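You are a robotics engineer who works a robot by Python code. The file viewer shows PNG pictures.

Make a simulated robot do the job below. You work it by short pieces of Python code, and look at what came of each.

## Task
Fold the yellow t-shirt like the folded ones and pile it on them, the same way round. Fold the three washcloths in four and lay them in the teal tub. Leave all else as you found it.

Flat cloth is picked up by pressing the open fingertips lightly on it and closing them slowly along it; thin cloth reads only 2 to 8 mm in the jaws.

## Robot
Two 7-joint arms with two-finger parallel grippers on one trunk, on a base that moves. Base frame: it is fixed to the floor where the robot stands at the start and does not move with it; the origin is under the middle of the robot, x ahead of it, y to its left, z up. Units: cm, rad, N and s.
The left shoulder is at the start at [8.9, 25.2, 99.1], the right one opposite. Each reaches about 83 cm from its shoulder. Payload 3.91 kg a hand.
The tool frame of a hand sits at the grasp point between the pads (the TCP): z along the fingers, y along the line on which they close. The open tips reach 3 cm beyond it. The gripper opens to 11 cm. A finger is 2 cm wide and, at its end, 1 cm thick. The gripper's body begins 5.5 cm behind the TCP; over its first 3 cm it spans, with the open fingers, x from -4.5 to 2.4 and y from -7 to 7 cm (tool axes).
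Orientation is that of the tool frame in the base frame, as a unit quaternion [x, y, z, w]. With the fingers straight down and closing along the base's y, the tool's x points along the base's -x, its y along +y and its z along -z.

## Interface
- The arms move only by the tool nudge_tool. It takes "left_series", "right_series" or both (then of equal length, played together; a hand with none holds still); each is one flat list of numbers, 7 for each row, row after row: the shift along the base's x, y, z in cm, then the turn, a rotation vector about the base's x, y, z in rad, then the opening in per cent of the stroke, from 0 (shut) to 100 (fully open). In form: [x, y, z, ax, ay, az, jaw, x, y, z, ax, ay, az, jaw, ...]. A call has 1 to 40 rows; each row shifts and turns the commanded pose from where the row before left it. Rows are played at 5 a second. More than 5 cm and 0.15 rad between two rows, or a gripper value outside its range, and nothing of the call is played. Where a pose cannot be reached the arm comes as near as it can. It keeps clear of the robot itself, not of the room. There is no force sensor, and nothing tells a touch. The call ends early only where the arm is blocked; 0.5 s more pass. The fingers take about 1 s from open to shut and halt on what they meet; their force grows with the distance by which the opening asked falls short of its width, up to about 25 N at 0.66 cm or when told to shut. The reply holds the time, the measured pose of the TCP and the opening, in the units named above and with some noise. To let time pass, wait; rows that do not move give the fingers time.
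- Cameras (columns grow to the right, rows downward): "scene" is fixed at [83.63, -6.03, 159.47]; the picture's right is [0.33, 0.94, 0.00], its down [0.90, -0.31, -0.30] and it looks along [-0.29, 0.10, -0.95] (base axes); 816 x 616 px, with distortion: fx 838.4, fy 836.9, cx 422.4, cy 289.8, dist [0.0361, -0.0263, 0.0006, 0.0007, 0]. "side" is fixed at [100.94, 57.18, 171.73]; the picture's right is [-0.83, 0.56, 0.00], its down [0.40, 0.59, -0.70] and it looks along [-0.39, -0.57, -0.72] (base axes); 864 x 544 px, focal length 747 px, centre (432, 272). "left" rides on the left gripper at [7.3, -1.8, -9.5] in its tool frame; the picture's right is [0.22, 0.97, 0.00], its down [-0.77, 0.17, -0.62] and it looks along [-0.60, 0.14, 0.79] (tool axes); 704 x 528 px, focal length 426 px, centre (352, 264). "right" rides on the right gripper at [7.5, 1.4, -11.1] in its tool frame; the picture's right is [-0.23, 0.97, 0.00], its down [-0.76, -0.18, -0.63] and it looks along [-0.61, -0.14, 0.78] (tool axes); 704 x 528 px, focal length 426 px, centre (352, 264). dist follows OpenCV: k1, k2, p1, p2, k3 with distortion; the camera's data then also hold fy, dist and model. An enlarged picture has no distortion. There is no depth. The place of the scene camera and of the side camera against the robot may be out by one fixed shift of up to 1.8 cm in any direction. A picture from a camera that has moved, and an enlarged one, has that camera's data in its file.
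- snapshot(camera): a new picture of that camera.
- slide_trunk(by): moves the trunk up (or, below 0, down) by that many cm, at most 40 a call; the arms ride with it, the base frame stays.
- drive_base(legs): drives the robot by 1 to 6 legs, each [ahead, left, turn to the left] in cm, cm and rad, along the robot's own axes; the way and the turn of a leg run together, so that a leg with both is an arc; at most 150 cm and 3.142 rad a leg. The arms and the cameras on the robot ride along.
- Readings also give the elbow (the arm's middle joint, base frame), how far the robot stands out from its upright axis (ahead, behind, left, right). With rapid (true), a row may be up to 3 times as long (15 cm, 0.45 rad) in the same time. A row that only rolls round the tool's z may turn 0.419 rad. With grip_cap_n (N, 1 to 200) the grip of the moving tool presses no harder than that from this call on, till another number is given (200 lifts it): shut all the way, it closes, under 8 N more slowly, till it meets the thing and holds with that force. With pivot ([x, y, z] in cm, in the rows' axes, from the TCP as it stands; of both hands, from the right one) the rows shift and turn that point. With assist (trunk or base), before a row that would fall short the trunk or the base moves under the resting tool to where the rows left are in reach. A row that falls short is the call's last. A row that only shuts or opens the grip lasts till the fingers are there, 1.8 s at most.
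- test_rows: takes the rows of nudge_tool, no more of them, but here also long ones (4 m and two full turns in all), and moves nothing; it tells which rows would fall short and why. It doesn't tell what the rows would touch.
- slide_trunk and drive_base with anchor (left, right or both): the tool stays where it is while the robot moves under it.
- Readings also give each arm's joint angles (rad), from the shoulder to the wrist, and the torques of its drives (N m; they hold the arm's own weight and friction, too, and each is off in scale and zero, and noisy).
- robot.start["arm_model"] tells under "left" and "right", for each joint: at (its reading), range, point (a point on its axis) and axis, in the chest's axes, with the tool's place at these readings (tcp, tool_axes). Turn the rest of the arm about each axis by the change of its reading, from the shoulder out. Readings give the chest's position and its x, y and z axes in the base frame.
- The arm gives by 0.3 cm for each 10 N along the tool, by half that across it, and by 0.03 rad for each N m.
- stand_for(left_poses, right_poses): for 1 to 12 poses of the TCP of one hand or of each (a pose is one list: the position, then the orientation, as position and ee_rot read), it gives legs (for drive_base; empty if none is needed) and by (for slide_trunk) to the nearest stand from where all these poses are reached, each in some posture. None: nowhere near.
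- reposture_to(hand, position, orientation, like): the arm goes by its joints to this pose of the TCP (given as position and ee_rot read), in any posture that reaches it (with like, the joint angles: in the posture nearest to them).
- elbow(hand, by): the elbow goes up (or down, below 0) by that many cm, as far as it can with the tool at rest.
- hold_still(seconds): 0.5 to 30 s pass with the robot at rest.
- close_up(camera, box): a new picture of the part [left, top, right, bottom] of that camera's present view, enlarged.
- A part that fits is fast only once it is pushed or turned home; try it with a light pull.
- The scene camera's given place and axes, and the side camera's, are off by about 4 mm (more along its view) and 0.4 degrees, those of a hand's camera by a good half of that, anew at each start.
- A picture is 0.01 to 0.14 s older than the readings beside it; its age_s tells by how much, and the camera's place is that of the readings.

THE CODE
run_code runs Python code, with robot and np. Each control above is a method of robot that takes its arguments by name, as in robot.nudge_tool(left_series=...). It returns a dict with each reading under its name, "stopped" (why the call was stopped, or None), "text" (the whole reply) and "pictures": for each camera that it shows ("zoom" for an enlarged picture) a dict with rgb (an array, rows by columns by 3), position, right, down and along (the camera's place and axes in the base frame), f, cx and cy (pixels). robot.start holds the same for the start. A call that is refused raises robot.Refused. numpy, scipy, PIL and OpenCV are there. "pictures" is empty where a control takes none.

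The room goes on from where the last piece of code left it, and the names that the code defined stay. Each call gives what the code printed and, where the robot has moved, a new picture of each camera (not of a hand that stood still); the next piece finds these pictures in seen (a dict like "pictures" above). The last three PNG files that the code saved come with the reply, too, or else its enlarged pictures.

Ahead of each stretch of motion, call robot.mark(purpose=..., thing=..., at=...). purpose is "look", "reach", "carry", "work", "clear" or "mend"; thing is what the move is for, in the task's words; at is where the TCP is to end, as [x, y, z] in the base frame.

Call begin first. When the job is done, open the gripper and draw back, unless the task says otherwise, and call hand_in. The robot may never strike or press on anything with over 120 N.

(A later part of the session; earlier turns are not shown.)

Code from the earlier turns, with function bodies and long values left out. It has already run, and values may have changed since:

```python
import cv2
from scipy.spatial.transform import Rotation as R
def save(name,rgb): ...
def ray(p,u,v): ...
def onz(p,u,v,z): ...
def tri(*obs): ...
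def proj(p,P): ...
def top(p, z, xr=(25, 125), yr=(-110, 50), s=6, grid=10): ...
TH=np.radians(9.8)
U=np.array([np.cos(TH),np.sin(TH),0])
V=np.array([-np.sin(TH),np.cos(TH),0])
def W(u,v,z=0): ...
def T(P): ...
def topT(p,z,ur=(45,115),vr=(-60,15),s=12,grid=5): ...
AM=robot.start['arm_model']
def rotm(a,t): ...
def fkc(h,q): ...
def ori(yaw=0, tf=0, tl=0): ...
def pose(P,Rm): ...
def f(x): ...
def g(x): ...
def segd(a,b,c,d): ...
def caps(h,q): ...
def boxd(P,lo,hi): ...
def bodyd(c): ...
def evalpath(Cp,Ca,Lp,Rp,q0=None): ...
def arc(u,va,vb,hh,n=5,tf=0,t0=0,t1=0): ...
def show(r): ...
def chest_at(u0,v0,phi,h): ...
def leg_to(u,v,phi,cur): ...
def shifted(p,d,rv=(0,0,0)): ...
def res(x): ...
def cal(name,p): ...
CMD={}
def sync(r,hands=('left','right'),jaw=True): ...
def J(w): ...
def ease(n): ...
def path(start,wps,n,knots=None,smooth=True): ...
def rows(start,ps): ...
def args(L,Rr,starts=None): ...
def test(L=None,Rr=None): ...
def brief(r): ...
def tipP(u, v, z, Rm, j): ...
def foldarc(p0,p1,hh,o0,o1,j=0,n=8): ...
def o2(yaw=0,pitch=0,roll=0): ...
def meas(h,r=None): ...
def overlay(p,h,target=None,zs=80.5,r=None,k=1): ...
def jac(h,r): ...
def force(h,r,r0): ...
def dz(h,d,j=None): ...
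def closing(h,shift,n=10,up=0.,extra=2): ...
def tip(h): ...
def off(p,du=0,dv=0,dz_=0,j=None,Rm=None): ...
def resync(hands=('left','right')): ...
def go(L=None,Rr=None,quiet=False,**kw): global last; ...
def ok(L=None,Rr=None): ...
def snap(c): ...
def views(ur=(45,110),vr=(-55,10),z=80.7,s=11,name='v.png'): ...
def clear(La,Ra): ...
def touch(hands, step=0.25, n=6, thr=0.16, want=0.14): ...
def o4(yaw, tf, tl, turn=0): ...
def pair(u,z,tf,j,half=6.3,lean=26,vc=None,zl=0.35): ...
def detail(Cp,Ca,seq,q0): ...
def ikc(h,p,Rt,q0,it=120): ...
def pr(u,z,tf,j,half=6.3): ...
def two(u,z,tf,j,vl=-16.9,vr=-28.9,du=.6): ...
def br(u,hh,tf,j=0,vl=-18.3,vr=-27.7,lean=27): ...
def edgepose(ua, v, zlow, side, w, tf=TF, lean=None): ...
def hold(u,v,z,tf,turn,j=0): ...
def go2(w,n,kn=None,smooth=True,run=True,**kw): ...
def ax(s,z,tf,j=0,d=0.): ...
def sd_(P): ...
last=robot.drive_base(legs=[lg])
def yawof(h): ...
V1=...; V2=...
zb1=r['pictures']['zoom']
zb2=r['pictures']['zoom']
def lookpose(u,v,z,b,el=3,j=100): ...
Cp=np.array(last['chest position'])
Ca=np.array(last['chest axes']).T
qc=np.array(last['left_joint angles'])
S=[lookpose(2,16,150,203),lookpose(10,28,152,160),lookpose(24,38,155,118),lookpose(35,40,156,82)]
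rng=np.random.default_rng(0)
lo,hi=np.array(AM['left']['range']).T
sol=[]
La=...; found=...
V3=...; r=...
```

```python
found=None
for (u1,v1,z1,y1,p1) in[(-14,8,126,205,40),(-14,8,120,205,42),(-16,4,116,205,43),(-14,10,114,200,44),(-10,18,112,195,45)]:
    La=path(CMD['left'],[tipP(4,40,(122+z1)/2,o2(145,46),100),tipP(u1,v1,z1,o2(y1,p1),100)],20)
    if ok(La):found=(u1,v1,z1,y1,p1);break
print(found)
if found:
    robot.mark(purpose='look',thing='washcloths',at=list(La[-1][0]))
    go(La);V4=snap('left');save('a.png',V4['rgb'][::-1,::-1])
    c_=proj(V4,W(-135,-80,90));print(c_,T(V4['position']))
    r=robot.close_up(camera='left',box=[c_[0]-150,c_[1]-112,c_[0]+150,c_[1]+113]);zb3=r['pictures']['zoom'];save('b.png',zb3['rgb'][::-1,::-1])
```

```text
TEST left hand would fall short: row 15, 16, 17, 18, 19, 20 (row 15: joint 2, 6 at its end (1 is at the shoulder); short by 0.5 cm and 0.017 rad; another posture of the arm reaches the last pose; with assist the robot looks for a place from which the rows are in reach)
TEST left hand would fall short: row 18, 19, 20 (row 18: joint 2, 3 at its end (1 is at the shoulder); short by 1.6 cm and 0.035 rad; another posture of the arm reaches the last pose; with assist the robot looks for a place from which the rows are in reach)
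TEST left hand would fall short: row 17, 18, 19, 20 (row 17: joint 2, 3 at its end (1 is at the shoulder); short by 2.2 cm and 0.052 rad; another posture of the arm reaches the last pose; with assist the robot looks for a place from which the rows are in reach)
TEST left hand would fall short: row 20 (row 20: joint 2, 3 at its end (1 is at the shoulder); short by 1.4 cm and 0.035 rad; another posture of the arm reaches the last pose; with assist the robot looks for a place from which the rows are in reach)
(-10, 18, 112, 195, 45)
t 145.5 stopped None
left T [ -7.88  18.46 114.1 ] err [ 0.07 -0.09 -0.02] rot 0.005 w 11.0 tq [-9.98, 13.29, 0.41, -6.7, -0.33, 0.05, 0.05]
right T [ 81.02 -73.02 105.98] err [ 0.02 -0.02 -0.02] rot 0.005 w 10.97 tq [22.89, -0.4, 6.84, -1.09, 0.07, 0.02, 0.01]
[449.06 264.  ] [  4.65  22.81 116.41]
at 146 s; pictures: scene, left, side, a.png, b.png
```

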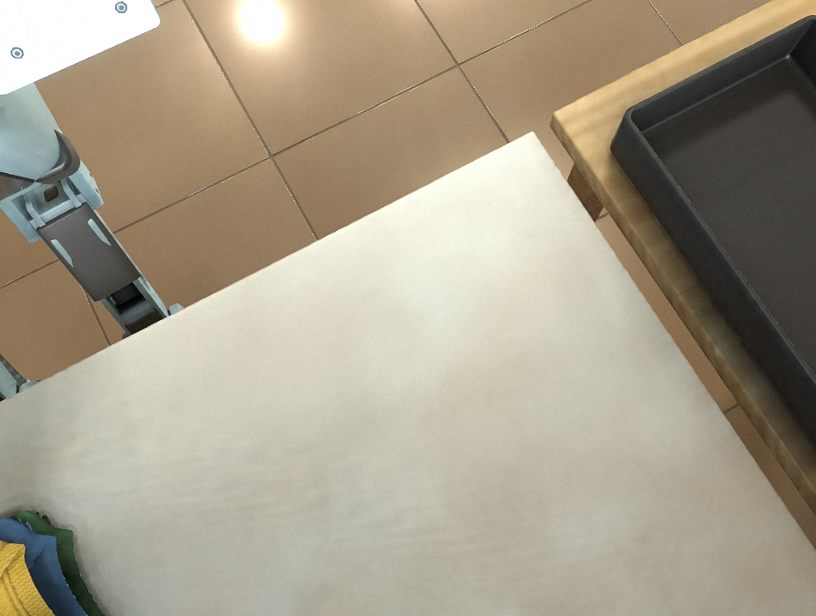

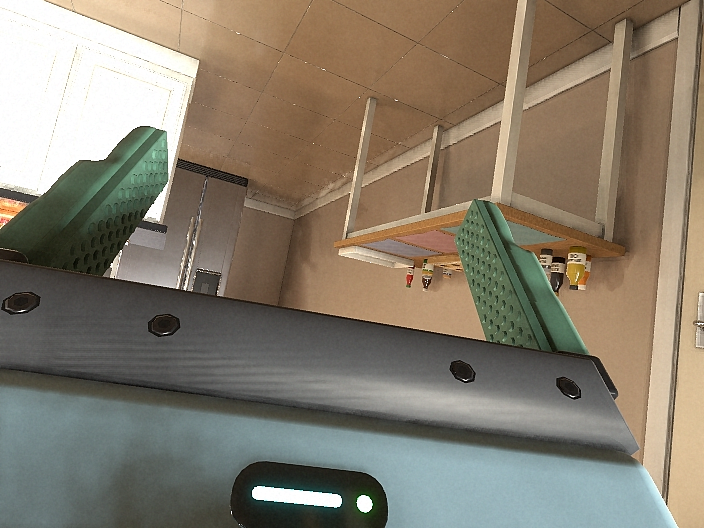

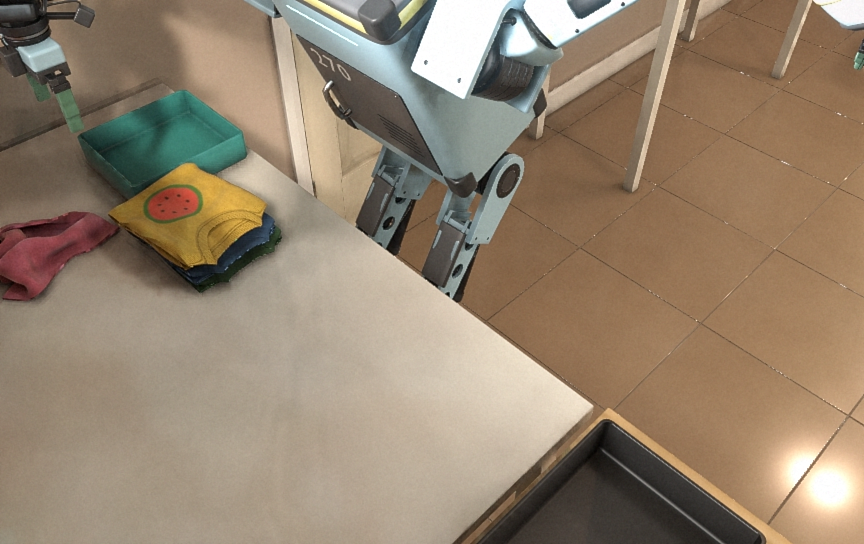

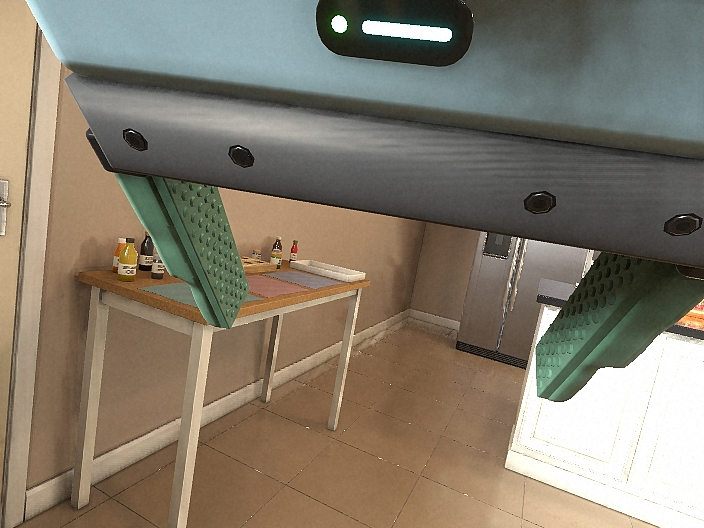

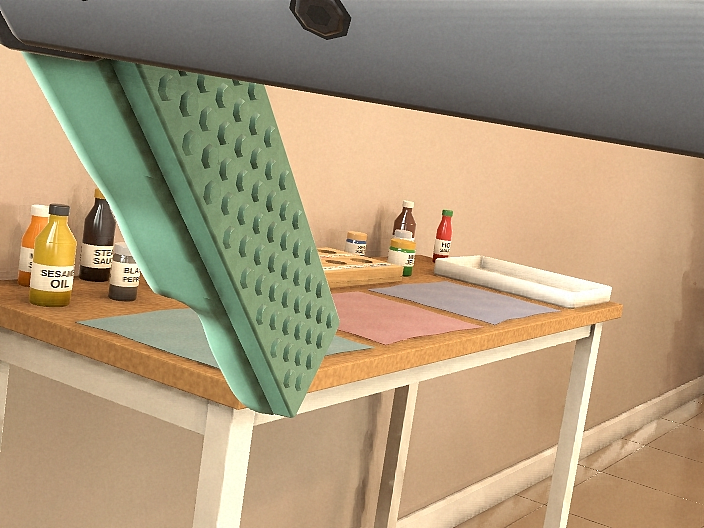

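```python
r=robot.close_up(camera='left',box=[355,205,472,293]);za=r['pictures']['zoom'];save('a.png',za['rgb'][::-1,::-1])
r=robot.close_up(camera='right',box=[310,15,427,103]);save('b.png',r['pictures']['zoom']['rgb'][::-1,::-1])
print('feet V4',[T(onz(V4,*p,0)) for p in[(371,99),(437,127),(624,20)]])
# height of the top: corner above the front near leg
for zt in(74,78,82,86,90):
    print(zt,[T(onz(V4,*p,zt))[:2] for p in[(334,246),(489,208),(627,254)]],[T(onz(V2,*p,zt))[:2] for p in[(423,245),(594,221)]])
print(tri((V4,334,246),(V2,423,245)))
```

```text
feet V4 [array([-198.91,  -60.19,    0.  ]), array([-200.08, -105.1 ,   -0.  ]), array([ -88.24, -103.52,    0.  ])]
74 [array([-258.25,  -76.66]), array([-104.98,  -70.54]), array([-105.03, -142.65])] [array([-272.13,  -89.07]), array([-111.31,  -83.18])]
78 [array([-233.46,  -67.28]), array([-94.64, -61.74]), array([ -94.69, -127.04])] [array([-240.12,  -75.56]), array([-97.38, -70.33])]
82 [array([-208.66,  -57.9 ]), array([-84.3 , -52.93]), array([ -84.34, -111.44])] [array([-208.11,  -62.05]), array([-83.45, -57.48])]
86 [array([-183.86,  -48.51]), array([-73.96, -44.13]), array([-74.  , -95.83])] [array([-176.1 ,  -48.53]), array([-69.53, -44.63])]
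90 [array([-159.07,  -39.13]), array([-63.62, -35.32]), array([-63.65, -80.23])] [array([-144.08,  -35.02]), array([-55.6 , -31.78])]
(array([-144.95,  -63.67,   89.83]), [1.34, 1.34])
at 146 s; pictures: a.png, b.png
```

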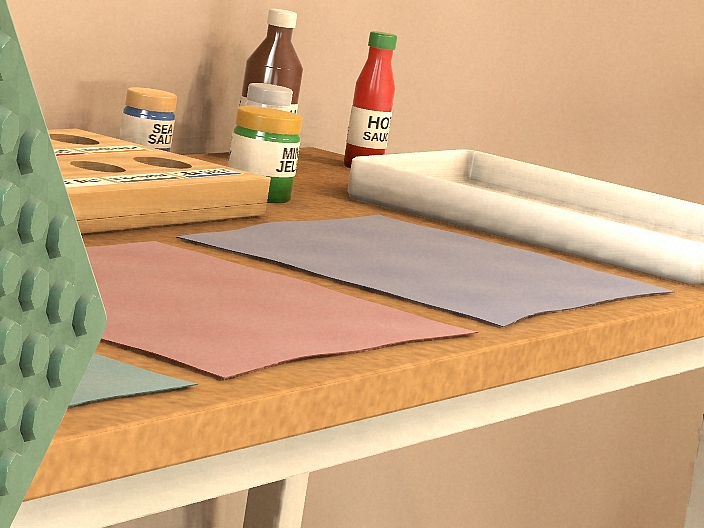

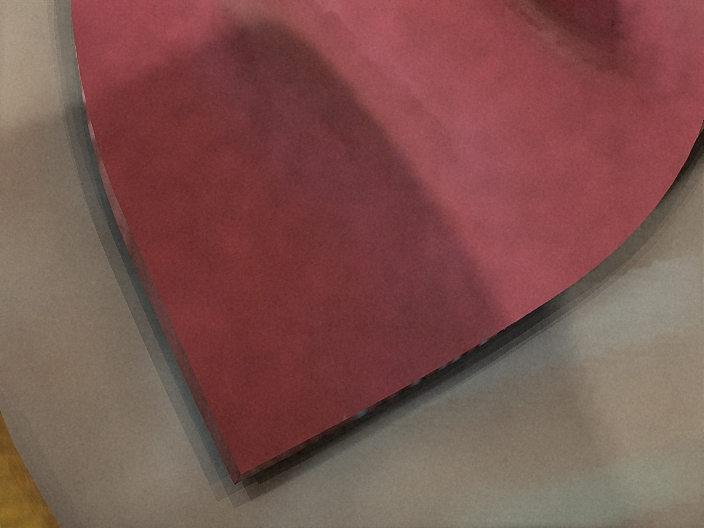

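```python
def fl(p,x,y): h_,w_=p['rgb'].shape[:2];return (w_-1-x,h_-1-y)
for zt in(82.5,83.5):
    print(zt,'lilac',[T(onz(za,*fl(za,*p),zt))[:2] for p in[(503,325),(672,292),(383,215),(177,237)]],'pink',[T(onz(za,*fl(za,*p),zt))[:2] for p in[(222,378),(478,333),(160,241)]])
    print('teal',[T(onz(zb2,*fl(zb2,*p),zt))[:2] for p in[(518,389),(146,304)]],T(onz(za,*fl(za,197,384),zt))[:2],'corner',T(onz(zb2,*fl(zb2,520,405),zt))[:2],T(onz(zb3,*fl(zb3,240,385),zt))[:2],T(onz(zb3,*fl(zb3,622,304),zt))[:2])
im=V1['rgb'][::-1,::-1][150:330,0:704]
save('a.png',cv2.resize(np.ascontiguousarray(im),None,fx=2.2,fy=2.2,interpolation=cv2.INTER_CUBIC))
im=V2['rgb'][::-1,::-1][230:380,400:704]
save('b.png',cv2.resize(np.ascontiguousarray(im),None,fx=4,fy=4,interpolation=cv2.INTER_CUBIC))
im=V3['rgb'][::-1,::-1][190:330,0:340]
save('c.png',cv2.resize(np.ascontiguousarray(im),None,fx=4,fy=4,interpolation=cv2.INTER_CUBIC))
print('island',T(onz(V4,198,60,0)),T(onz(V2,290,73,0)),T(onz(V1,*fl(V1,225,366),0)),T(onz(V1,*fl(V1,0,388),0)))
```

```text
82.5 lilac [array([-152.82,  -60.3 ]), array([-181.55,  -60.74]), array([-183.79,  -89.91]), array([-153.56,  -89.25])] pink [array([-118.83,  -60.06]), array([-148.22,  -59.69]), array([-150.67,  -88.65])]
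teal [array([-84.83, -58.71]), array([-84.07, -85.95])] [-116.1   -59.85] corner [-81.71 -55.54] [-84.45 -55.8 ] [-209.3   -58.04]
83.5 lilac [array([-148.18,  -57.85]), array([-176.06,  -58.27]), array([-178.23,  -86.59]), array([-148.89,  -85.95])] pink [array([-115.19,  -57.62]), array([-143.72,  -57.25]), array([-146.09,  -85.36])]
teal [array([-81.23, -55.39]), array([-80.5 , -81.62])] [-112.54  -57.41] corner [-78.22 -52.34] [-81.83 -53.48] [-202.99  -55.65]
island [-227.66   28.24    0.  ] [-225.57   25.43    0.  ] [-224.64  174.48    0.  ] [-226.23   52.65    0.  ]
at 146 s; pictures: a.png, b.png, c.png
```

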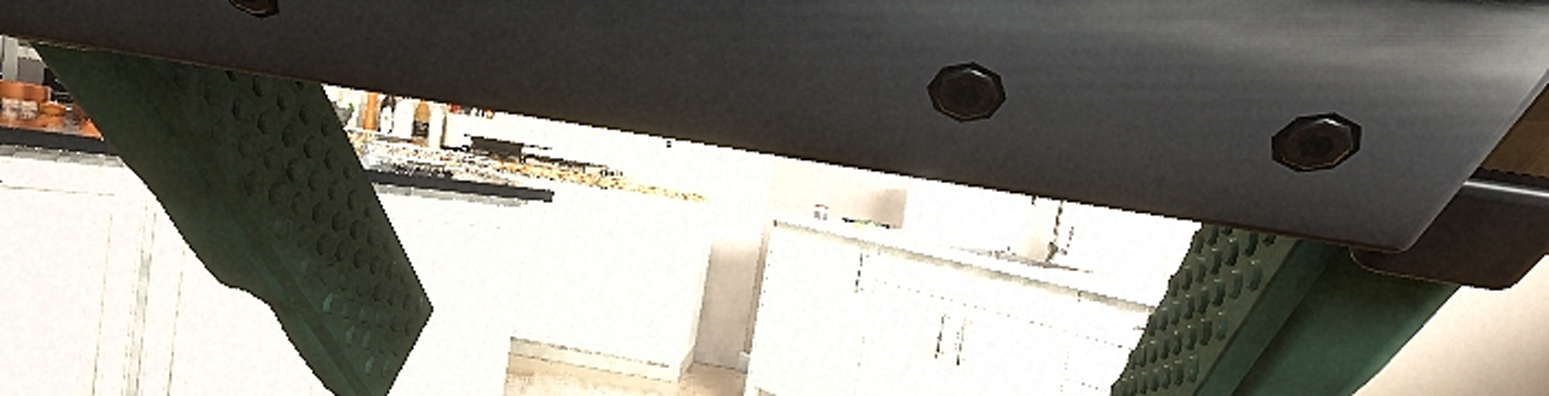

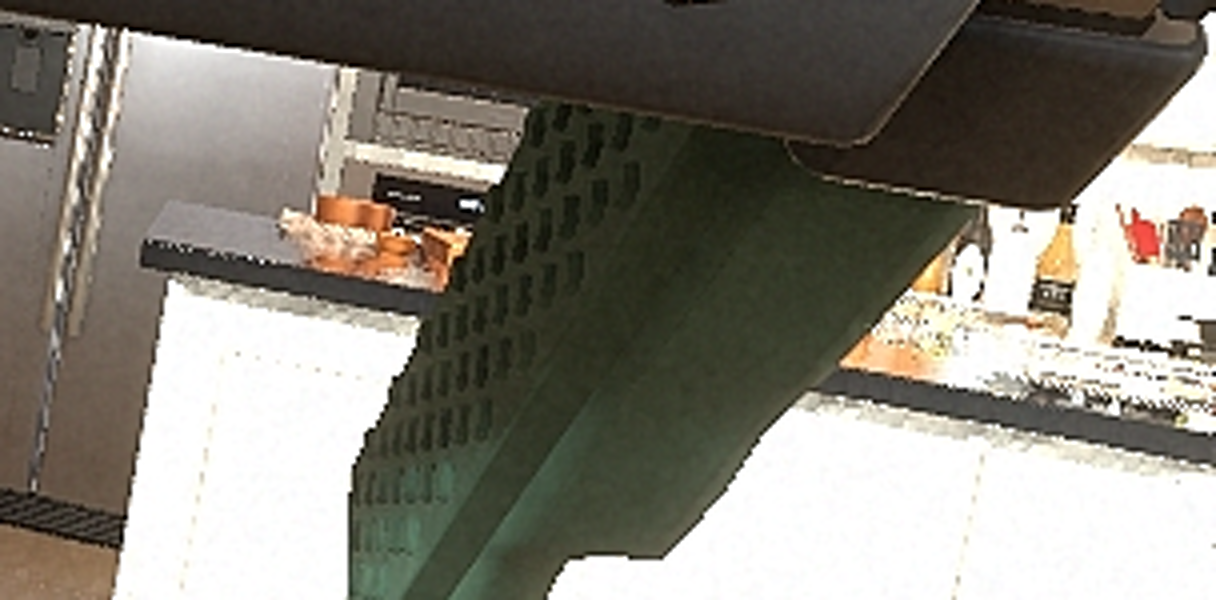

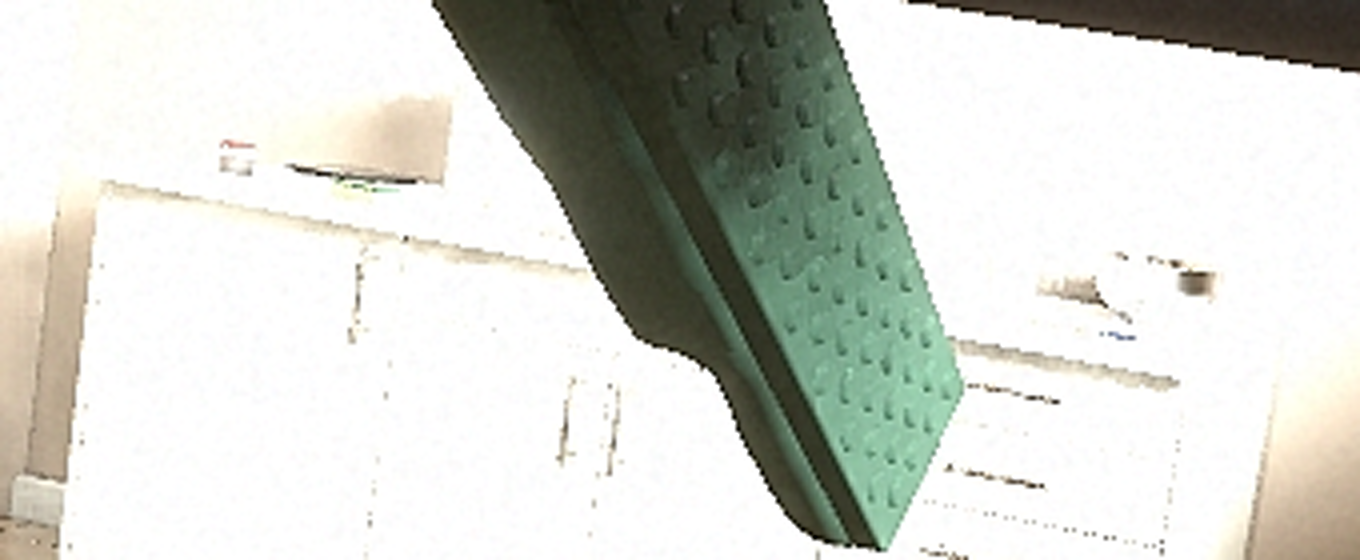

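```python
found=None
for z1,y1 in[(126,68),(122,68),(122,72),(118,72)]:
    La=path(CMD['left'],[tipP(6,40,116,o2(140,46),100),tipP(28,48,z1,o2(y1,47),100)],22)
    if ok(La):found=(z1,y1);break
print(found)
if found:
    robot.mark(purpose='look',thing='teal tub',at=list(La[-1][0]))
    go(La);V5=snap('left');save('a.png',V5['rgb'][::-1,::-1])
    c_=proj(V5,W(90,320,88));print(c_,T(V5['position']))
    r=robot.close_up(camera='left',box=[c_[0]-80,c_[1]-60,c_[0]+80,c_[1]+60]);save('b.png',r['pictures']['zoom']['rgb'][::-1,::-1])
```

```text
TEST left hand would fall short: row 18, 19, 20, 21, 22 (row 18: joint 7 at its end (1 is at the shoulder); short by 0.8 cm and 0.035 rad; another posture of the arm reaches the last pose; with assist the robot looks for a place from which the rows are in reach)
TEST left hand would fall short: row 19, 20, 21, 22 (row 19: joint 7 at its end (1 is at the shoulder); short by 1.6 cm and 0.087 rad; another posture of the arm reaches the last pose; with assist the robot looks for a place from which the rows are in reach)
TEST left hand would fall short: row 20, 21, 22 (row 20: joint 7 at its end (1 is at the shoulder); short by 1.6 cm and 0.087 rad; another posture of the arm reaches the last pose; with assist the robot looks for a place from which the rows are in reach)
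TEST left hand would fall short: row 20, 21, 22 (row 20: joint 7 at its end (1 is at the shoulder); short by 0.7 cm and 0.035 rad; another posture of the arm reaches the last pose; with assist the robot looks for a place from which the rows are in reach)
None
at 146 s; pictures: scene, side
```

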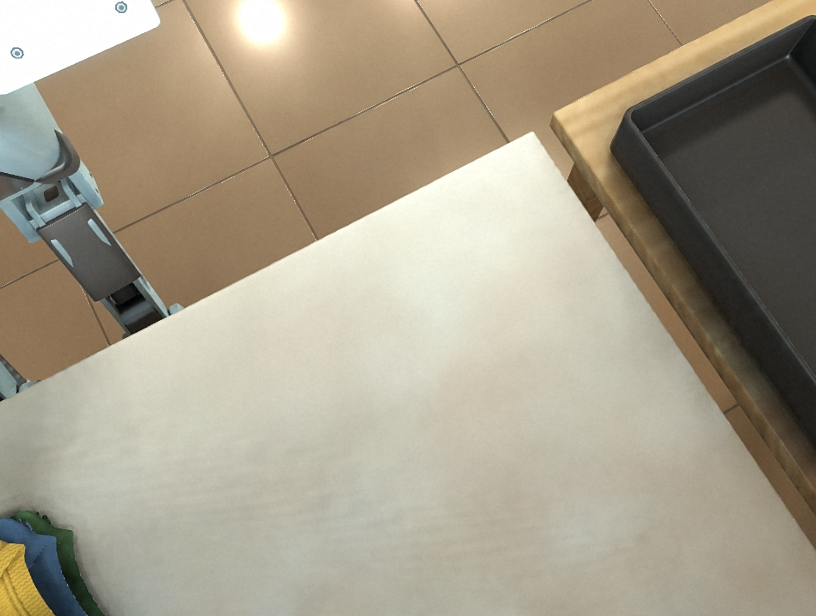

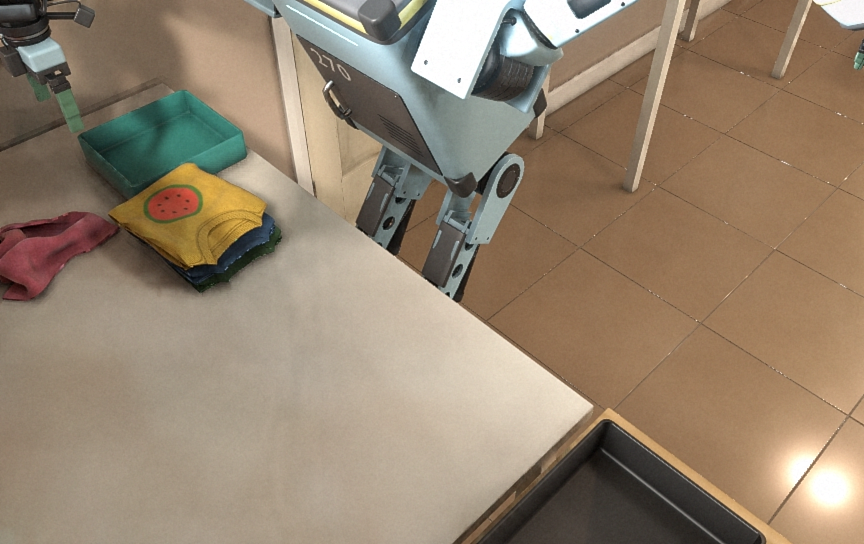

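```python
print(last['left_joint angles'])
Cp=np.array(last['chest position']);Ca=np.array(last['chest axes']).T
tg=tipP(34,44,122,o2(70,47),100)
qs=np.array([2.2,1.9,-1.7,1.0,-1.6,1.4,-2.3])
q,ep,er=ikc('left',Ca.T@(tg[0]-Cp),Ca.T@tg[1],qs,300);print(q,ep,er)
def repo(h,tg,like):
    global last
    last=robot.reposture_to(hand=h,position=[float(x) for x in tg[0]],orientation=[float(x) for x in R.from_matrix(tg[1]).as_quat()],like=[float(x) for x in like])
    CMD[h]=(tg[0],tg[1],CMD[h][2]);brief(last);print(last[h+'_joint angles'])
if ep<.1:
    robot.mark(purpose='look',thing='teal tub',at=list(tg[0]))
    repo('left',tg,q)
    V5=snap('left');save('a.png',V5['rgb'][::-1,::-1])
    c_=proj(V5,W(90,320,88));print(c_,T(V5['position']))
    r=robot.close_up(camera='left',box=[c_[0]-80,c_[1]-60,c_[0]+80,c_[1]+60]);save('b.png',r['pictures']['zoom']['rgb'][::-1,::-1])
```

```text
[0.991, 2.56, -2.304, 1.211, -0.972, 1.068, -1.457]
[ 1.69  2.32 -0.95  1.19 -1.64  1.19 -2.98] 0.005504830545447674 0.00023233510125107468
t 148.7 stopped None
left T [ 33.31  41.95 124.02] err [ 0.06  0.01 -0.03] rot 0.007 w 11.0 tq [-5.55, 6.97, 8.31, -0.01, 0.25, -0.75, 0.07]
right T [ 81.02 -73.02 105.99] err [ 0.02 -0.02 -0.01] rot 0.005 w 10.97 tq [23.07, -0.24, 6.88, -1.2, 0.05, 0.0, 0.0]
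[1.665, 2.335, -0.972, 1.194, -1.607, 1.164, -2.979]
[356.87 245.72] [ 30.64  29.39 126.01]
at 149 s; pictures: scene, left, side, a.png, b.png
```

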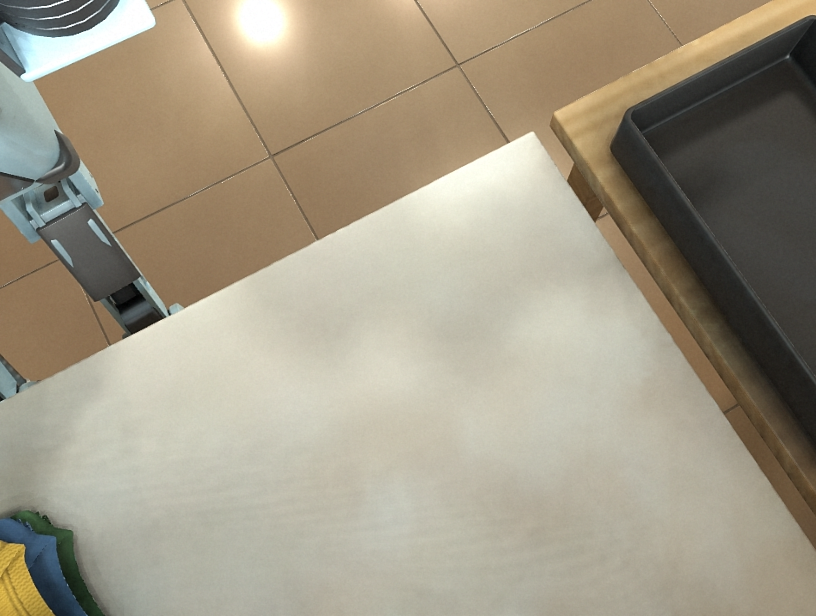

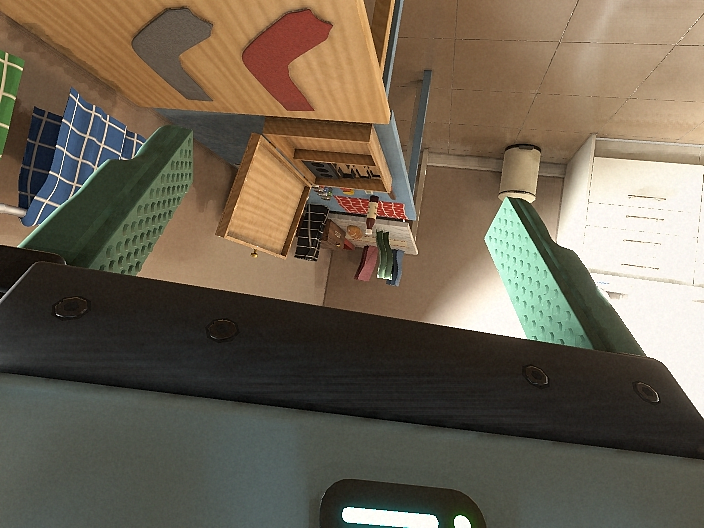

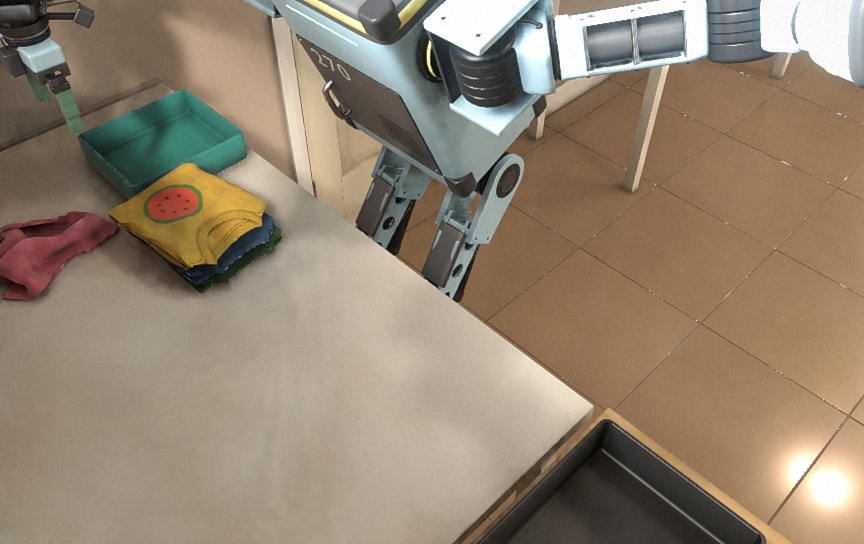

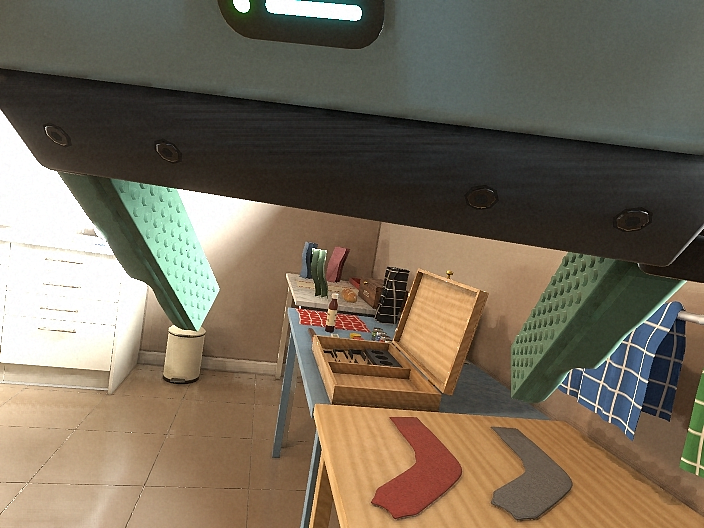

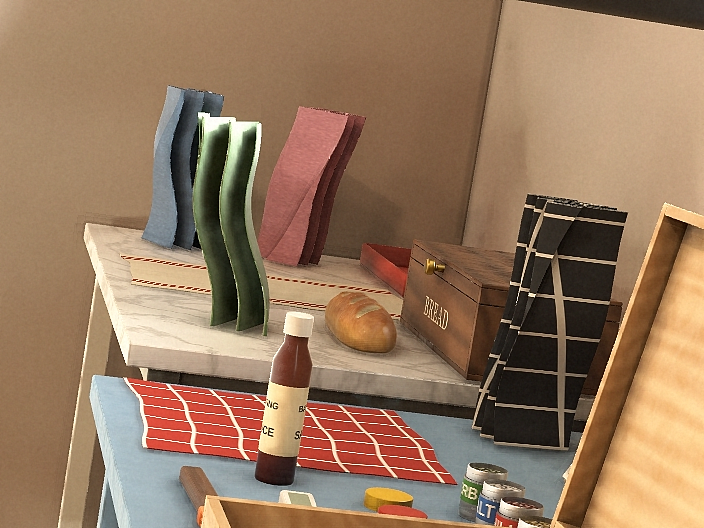

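```python
tg=tipP(71.3,-30,106,o2(0,0),100)
q,ep,er=ikc('left',Ca.T@(tg[0]-Cp),Ca.T@tg[1],np.array([2.1,0.7,-1.3,2.1,-1.4,1.8,-1.7]),300);print(q,ep,er)
robot.mark(purpose='reach',thing='washcloths',at=list(W(-100,-62,109)))
repo('left',tg,q)
Ra=path(CMD['right'],[tipP(71.3,-66,106,o2(0,0),100)],7)
if ok(None,Ra):go(None,Ra)
print(last['stands out'])
cur=last['robot x, y, heading']
l1=leg_to(-22,-18,-40,cur);P=W(-22,-18);l2=leg_to(-103,-21,-90,[P[0],P[1],TH-np.radians(40)])
print(l1,l2)
# lowest v of the base along the arcs
def trace(cur,legs):
    x,y,h=cur;o=[]
    for a,l,t in legs:
        for k in range(20):
            hm=h+t/40;x+=(a*np.cos(hm)-l*np.sin(hm))/20;y+=(a*np.sin(hm)+l*np.cos(hm))/20;h+=t/20
            if k%4==3:o.append(np.r_[T([x,y,0])[:2],np.degrees(h-TH)])
    return np.array(o).round(0)
print(trace(cur,[l1,l2]))
```

```text
[ 2.1   0.76 -1.28  2.1  -1.33  1.84 -1.77] 0.0003369851417698877 1.523816503627819e-06
t 152.8 stopped None
left T [ 71.28 -29.97 109.03] err [-0.02  0.03  0.03] rot 0.003 w 11.0 tq [14.43, 0.46, 8.18, -1.17, 0.38, 0.03, 0.04]
right T [ 81.02 -73.02 106.  ] err [ 0.02 -0.02  0.  ] rot 0.005 w 10.97 tq [22.32, -0.33, 6.85, -1.09, 0.05, -0.02, 0.01]
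[2.061, 0.757, -1.243, 2.098, -1.337, 1.862, -1.761]
t 154.6 stopped None
left T [ 71.3  -29.92 109.06] err [-0.    0.08  0.06] rot 0.007 w 11.0 tq [14.15, -0.53, 7.92, -0.85, 0.27, -0.04, 0.06]
right T [ 71.27 -66.03 108.95] err [-0.03 -0.03 -0.05] rot 0.002 w 10.97 tq [18.97, -0.72, 6.05, -2.18, 0.05, -0.06, -0.05]
[44.0, 28.0, 53.0, 54.0]
[-61.6271191880153, 10.32217214233189, -0.7020894341022874] [-32.535764358282975, -77.10212779325538, -0.8726646259971648]
[[  19.  -45.   -8.]
 [   8.  -41.  -16.]
 [  -3.  -34.  -24.]
 [ -13.  -27.  -32.]
 [ -22.  -18.  -40.]
 [ -37.  -24.  -50.]
 [ -54.  -28.  -60.]
 [ -71.  -28.  -70.]
 [ -87.  -26.  -80.]
 [-103.  -21.  -90.]]
at 155 s; pictures: scene, right, left, side
```

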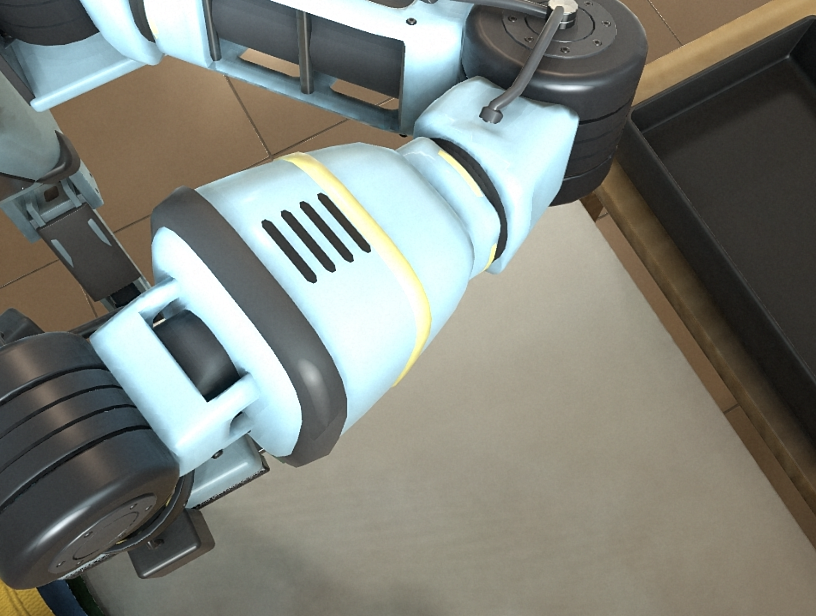

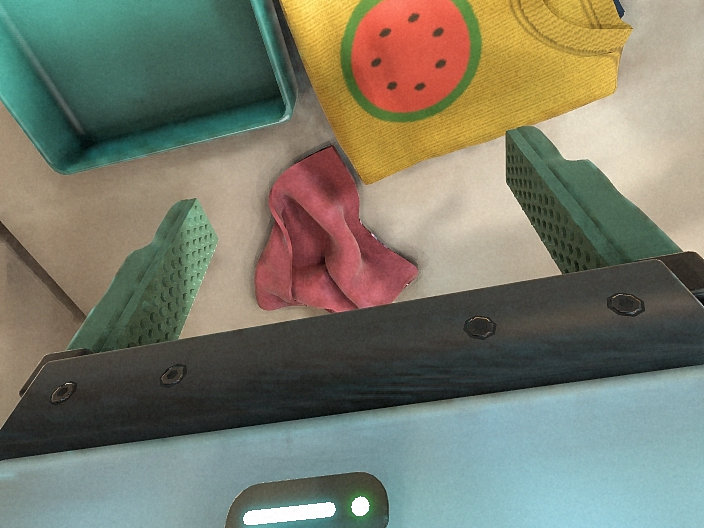

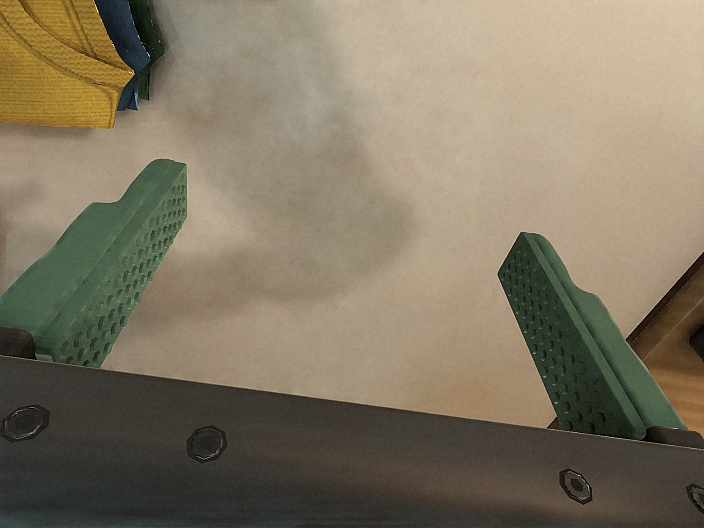

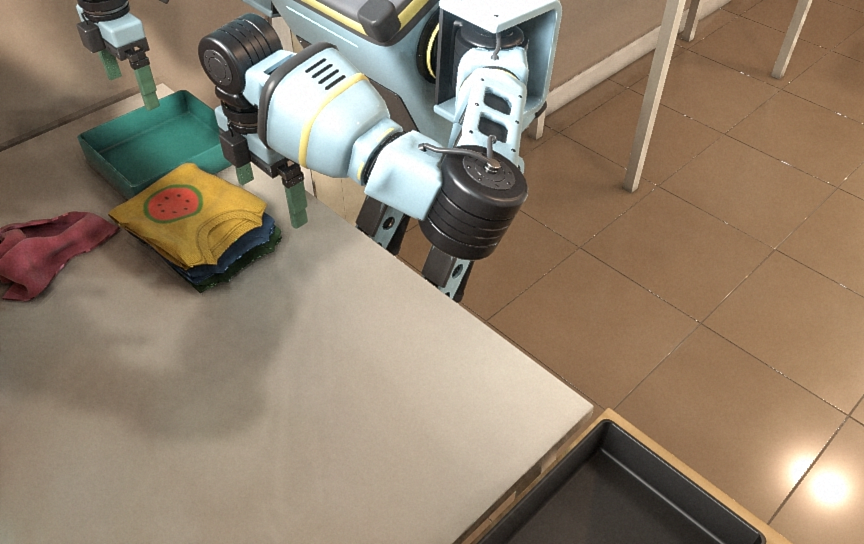

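```python
PT=dict(seen)
l1=leg_to(-22,-12,-40,cur);P=W(-22,-12);l2=leg_to(-103,-20,-90,[P[0],P[1],TH-np.radians(40)])
last=robot.drive_base(legs=[l1,l2]);resync();brief(last)
print(T(list(last['robot x, y, heading'][:2])+[0]),np.degrees(last['robot x, y, heading'][2]-TH))
TH0=TH
def setframe(deg):
    global TH,U,V
    TH=TH0+np.radians(deg);U=np.array([np.cos(TH),np.sin(TH),0]);V=np.array([-np.sin(TH),np.cos(TH),0])
setframe(-90)
B1l,B1r=snap('left'),snap('right')
a=topT(B1l,83,(48,112),(-135,-70),11);b=topT(B1r,83,(48,112),(-160,-95),11);save('v.png',np.hstack([a,b]))
```

```text
t 165.3 stopped None
left T [-85.22 -59.51 109.03] err [0. 0. 0.] rot 0.0 w 11.0 tq [14.15, 0.2, 8.06, -0.65, 0.32, -0.01, 0.04]
right T [-121.31  -58.38  108.97] err [0. 0. 0.] rot 0.0 w 10.97 tq [19.94, -0.9, 5.97, -2.16, 0.02, 0.0, 0.01]
cut short leg 2
[-101.99  -18.72    0.  ] -91.44648580614232
at 165 s; pictures: scene, right, left, side, v.png
```

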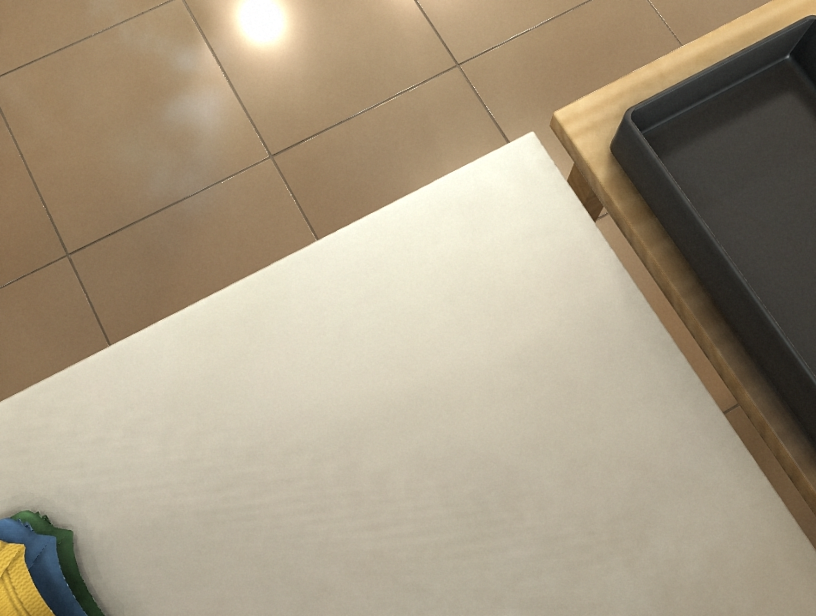

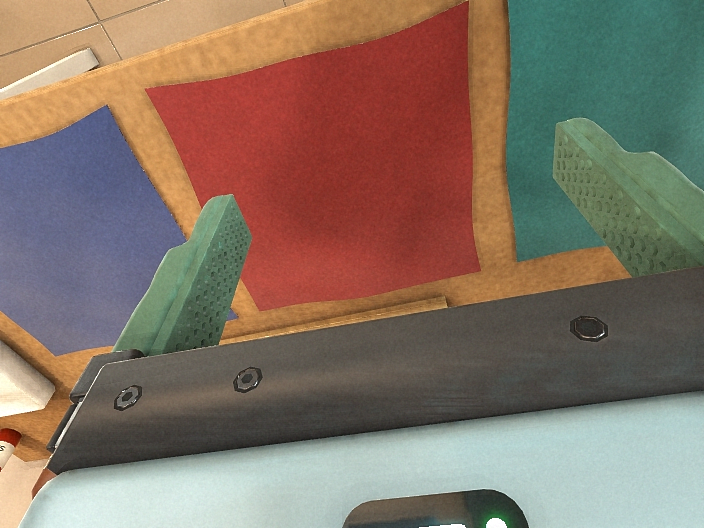

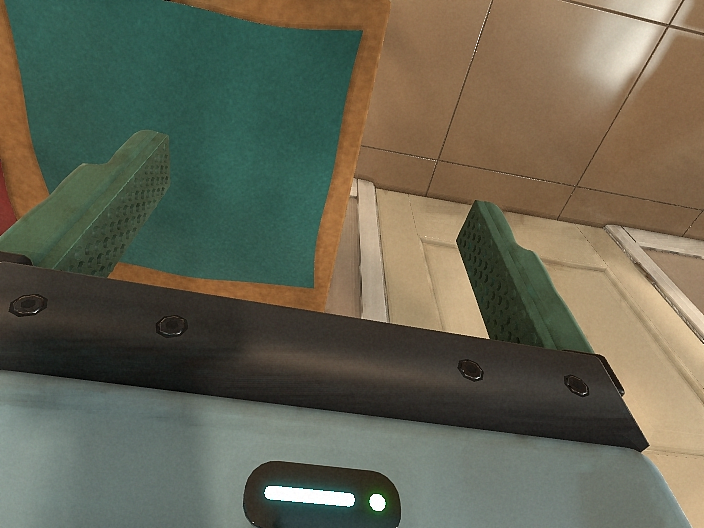

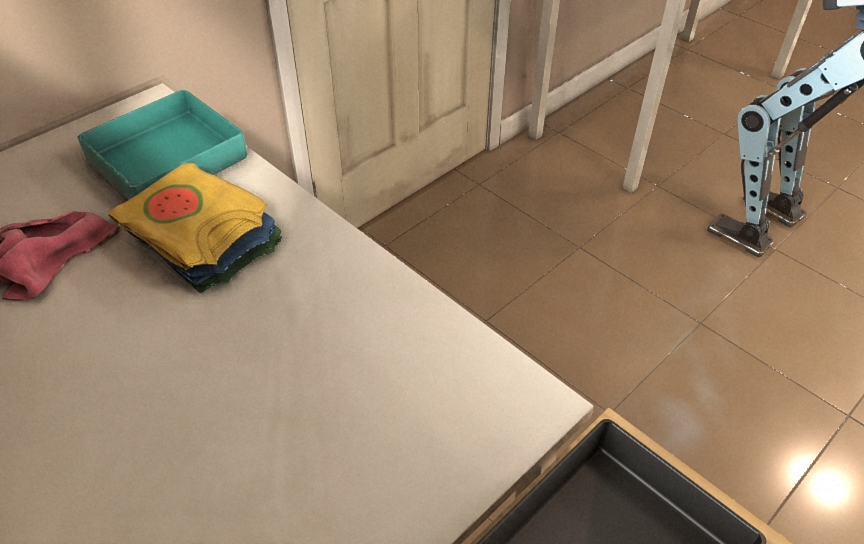

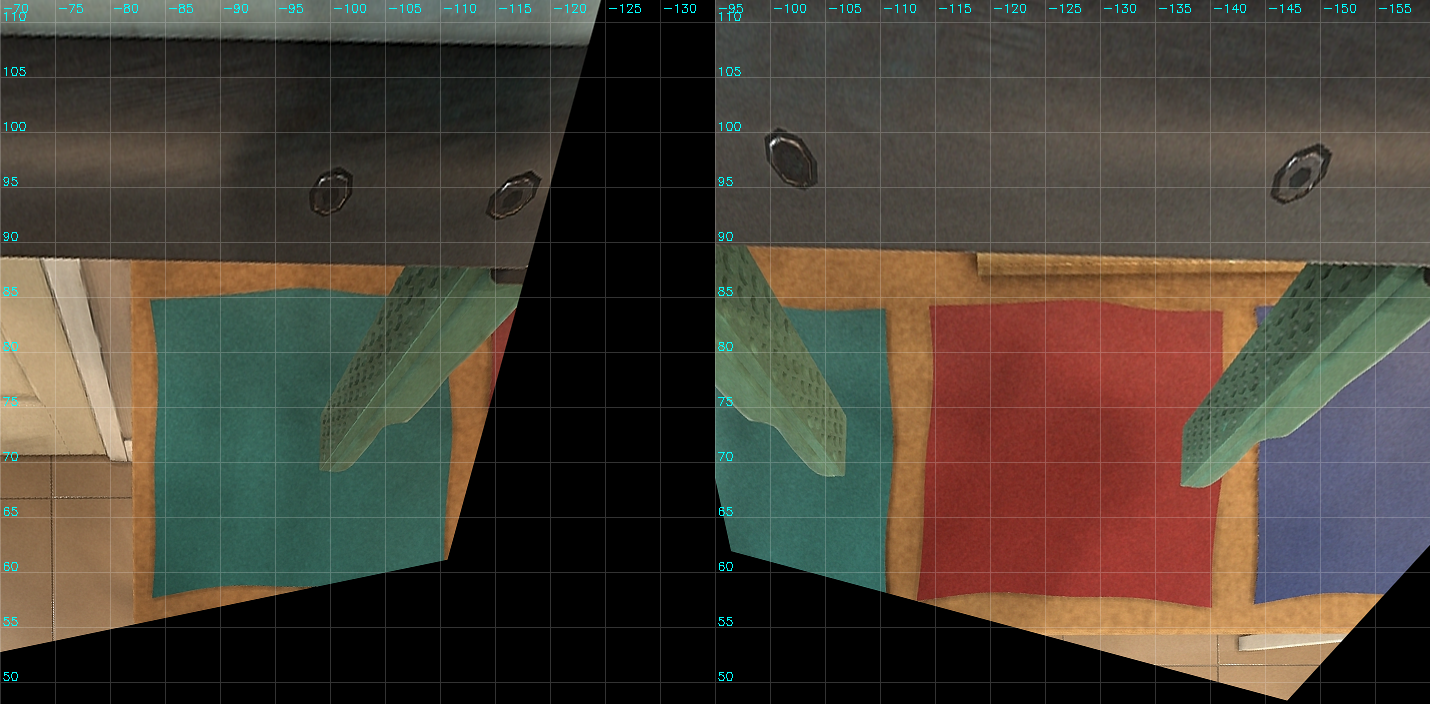

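```python
print(last['text'])
r=robot.close_up(camera='left',box=[270,0,400,98]);save('a.png',r['pictures']['zoom']['rgb'][::-1,::-1])
r=robot.close_up(camera='right',box=[400,200,560,320]);save('b.png',r['pictures']['zoom']['rgb'][::-1,::-1])
r=robot.close_up(camera='side',box=[600,0,864,280]);save('c.png',r['pictures']['zoom']['rgb'])
```

```text
t: 165.3
left_position: [-73.85, -73.15, 109.03]
left_ee_rot: [0.655, 0.756, 0.0, -0.002]
left_gripper_width: 11.0
left_joint angles: [2.066, 0.756, -1.239, 2.094, -1.332, 1.866, -1.759]
left_joint torques: [14.15, 0.2, 8.06, -0.65, 0.32, -0.01, 0.04]
left_elbow: [-47.2, -60.89, 118.28]
right_position: [-109.6, -78.18, 108.97]
right_ee_rot: [0.655, 0.756, -0.001, 0.001]
right_gripper_width: 10.97
right_joint angles: [2.232, 0.801, -1.433, 2.108, -1.278, 1.742, -1.794]
right_joint torques: [19.94, -0.9, 5.97, -2.16, 0.02, 0.0, 0.01]
right_elbow: [-139.41, -72.91, 121.81]
trunk travel left (down, up): [-41.9, 9.6]
robot x, y, heading: [-97.31, -35.81, -1.425]
stands out: [44.0, 28.0, 53.0, 54.0]
chest position: [-96.69, -40.0, 116.55]
chest axes: [[0.1314, -0.8982, -0.4195], [0.9895, 0.1448, -0.0003], [0.061, -0.415, 0.9078]]
cut short: leg 2
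at 165 s; pictures: a.png, b.png, c.png
```

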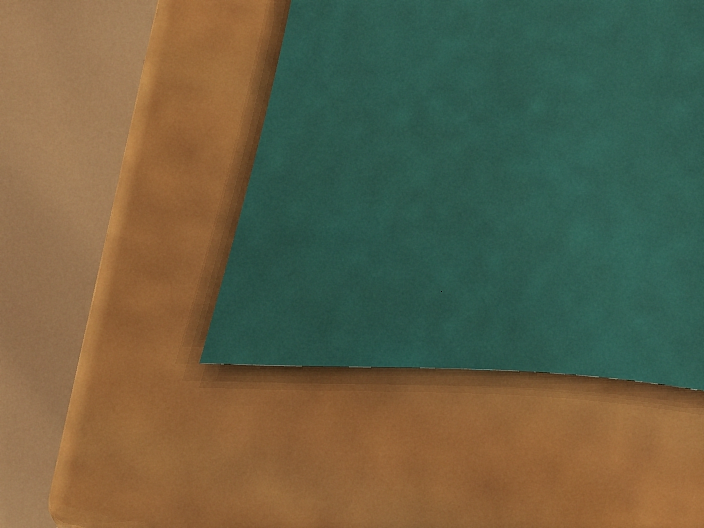

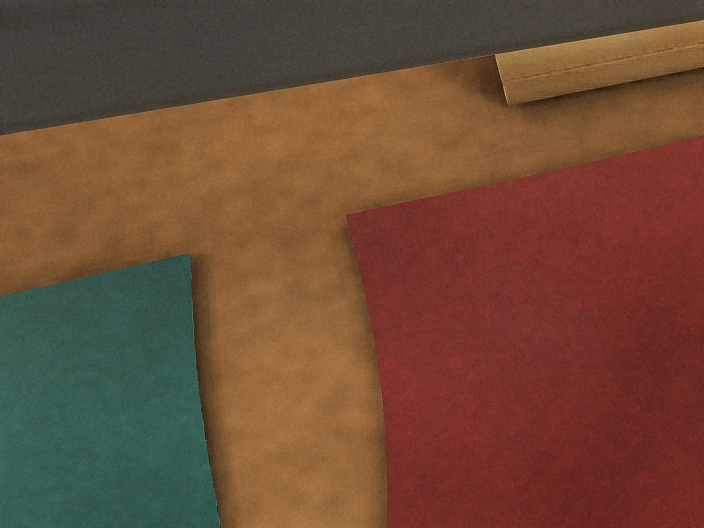

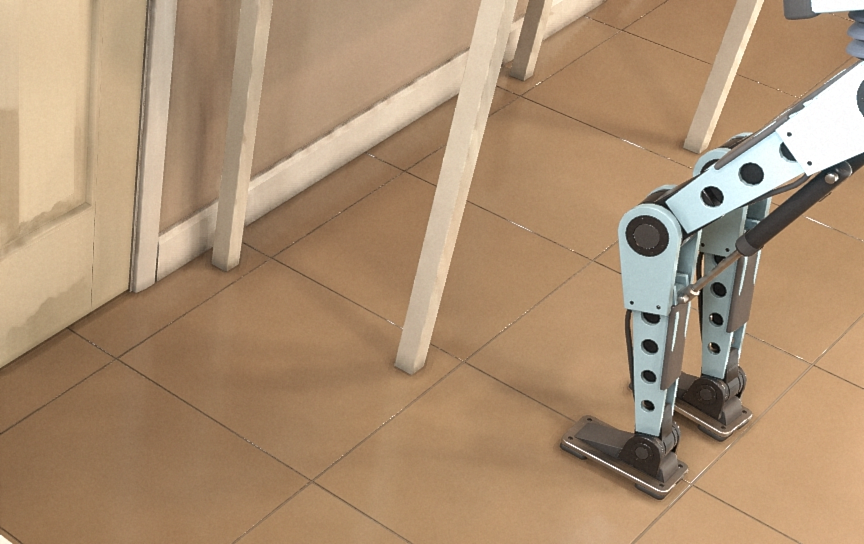

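```python
robot.mark(purpose='reach',thing='washcloths',at=list(W(82,-97,86)))
lg=leg_to(27,-97.5,0,last['robot x, y, heading']);print(lg)
last=robot.drive_base(legs=[lg]);resync();brief(last)
print(T(list(last['robot x, y, heading'][:2])+[0]),np.degrees(last['robot x, y, heading'][2]-TH))
B2l,B2r=snap('left'),snap('right')
a=topT(B2l,83,(48,112),(-135,-70),11);b=topT(B2r,83,(48,112),(-160,-95),11);save('v.png',np.hstack([a,b]))
```

```text
[8.218572860043386, 4.589469561414276, 0.025245939900547798]
t 167.1 stopped None
left T [ 67.31 -79.72 109.06] err [0. 0. 0.] rot 0.0 w 11.0 tq [14.2, -0.21, 7.97, -0.83, 0.26, 0.01, 0.11]
right T [  67.14 -115.77  108.97] err [0. 0. 0.] rot 0.0 w 10.97 tq [19.47, -0.47, 5.99, -2.04, -0.01, -0.07, -0.01]
[ 27.55 -97.86   0.  ] -0.3005702158806666
at 167 s; pictures: scene, right, left, side, v.png
```

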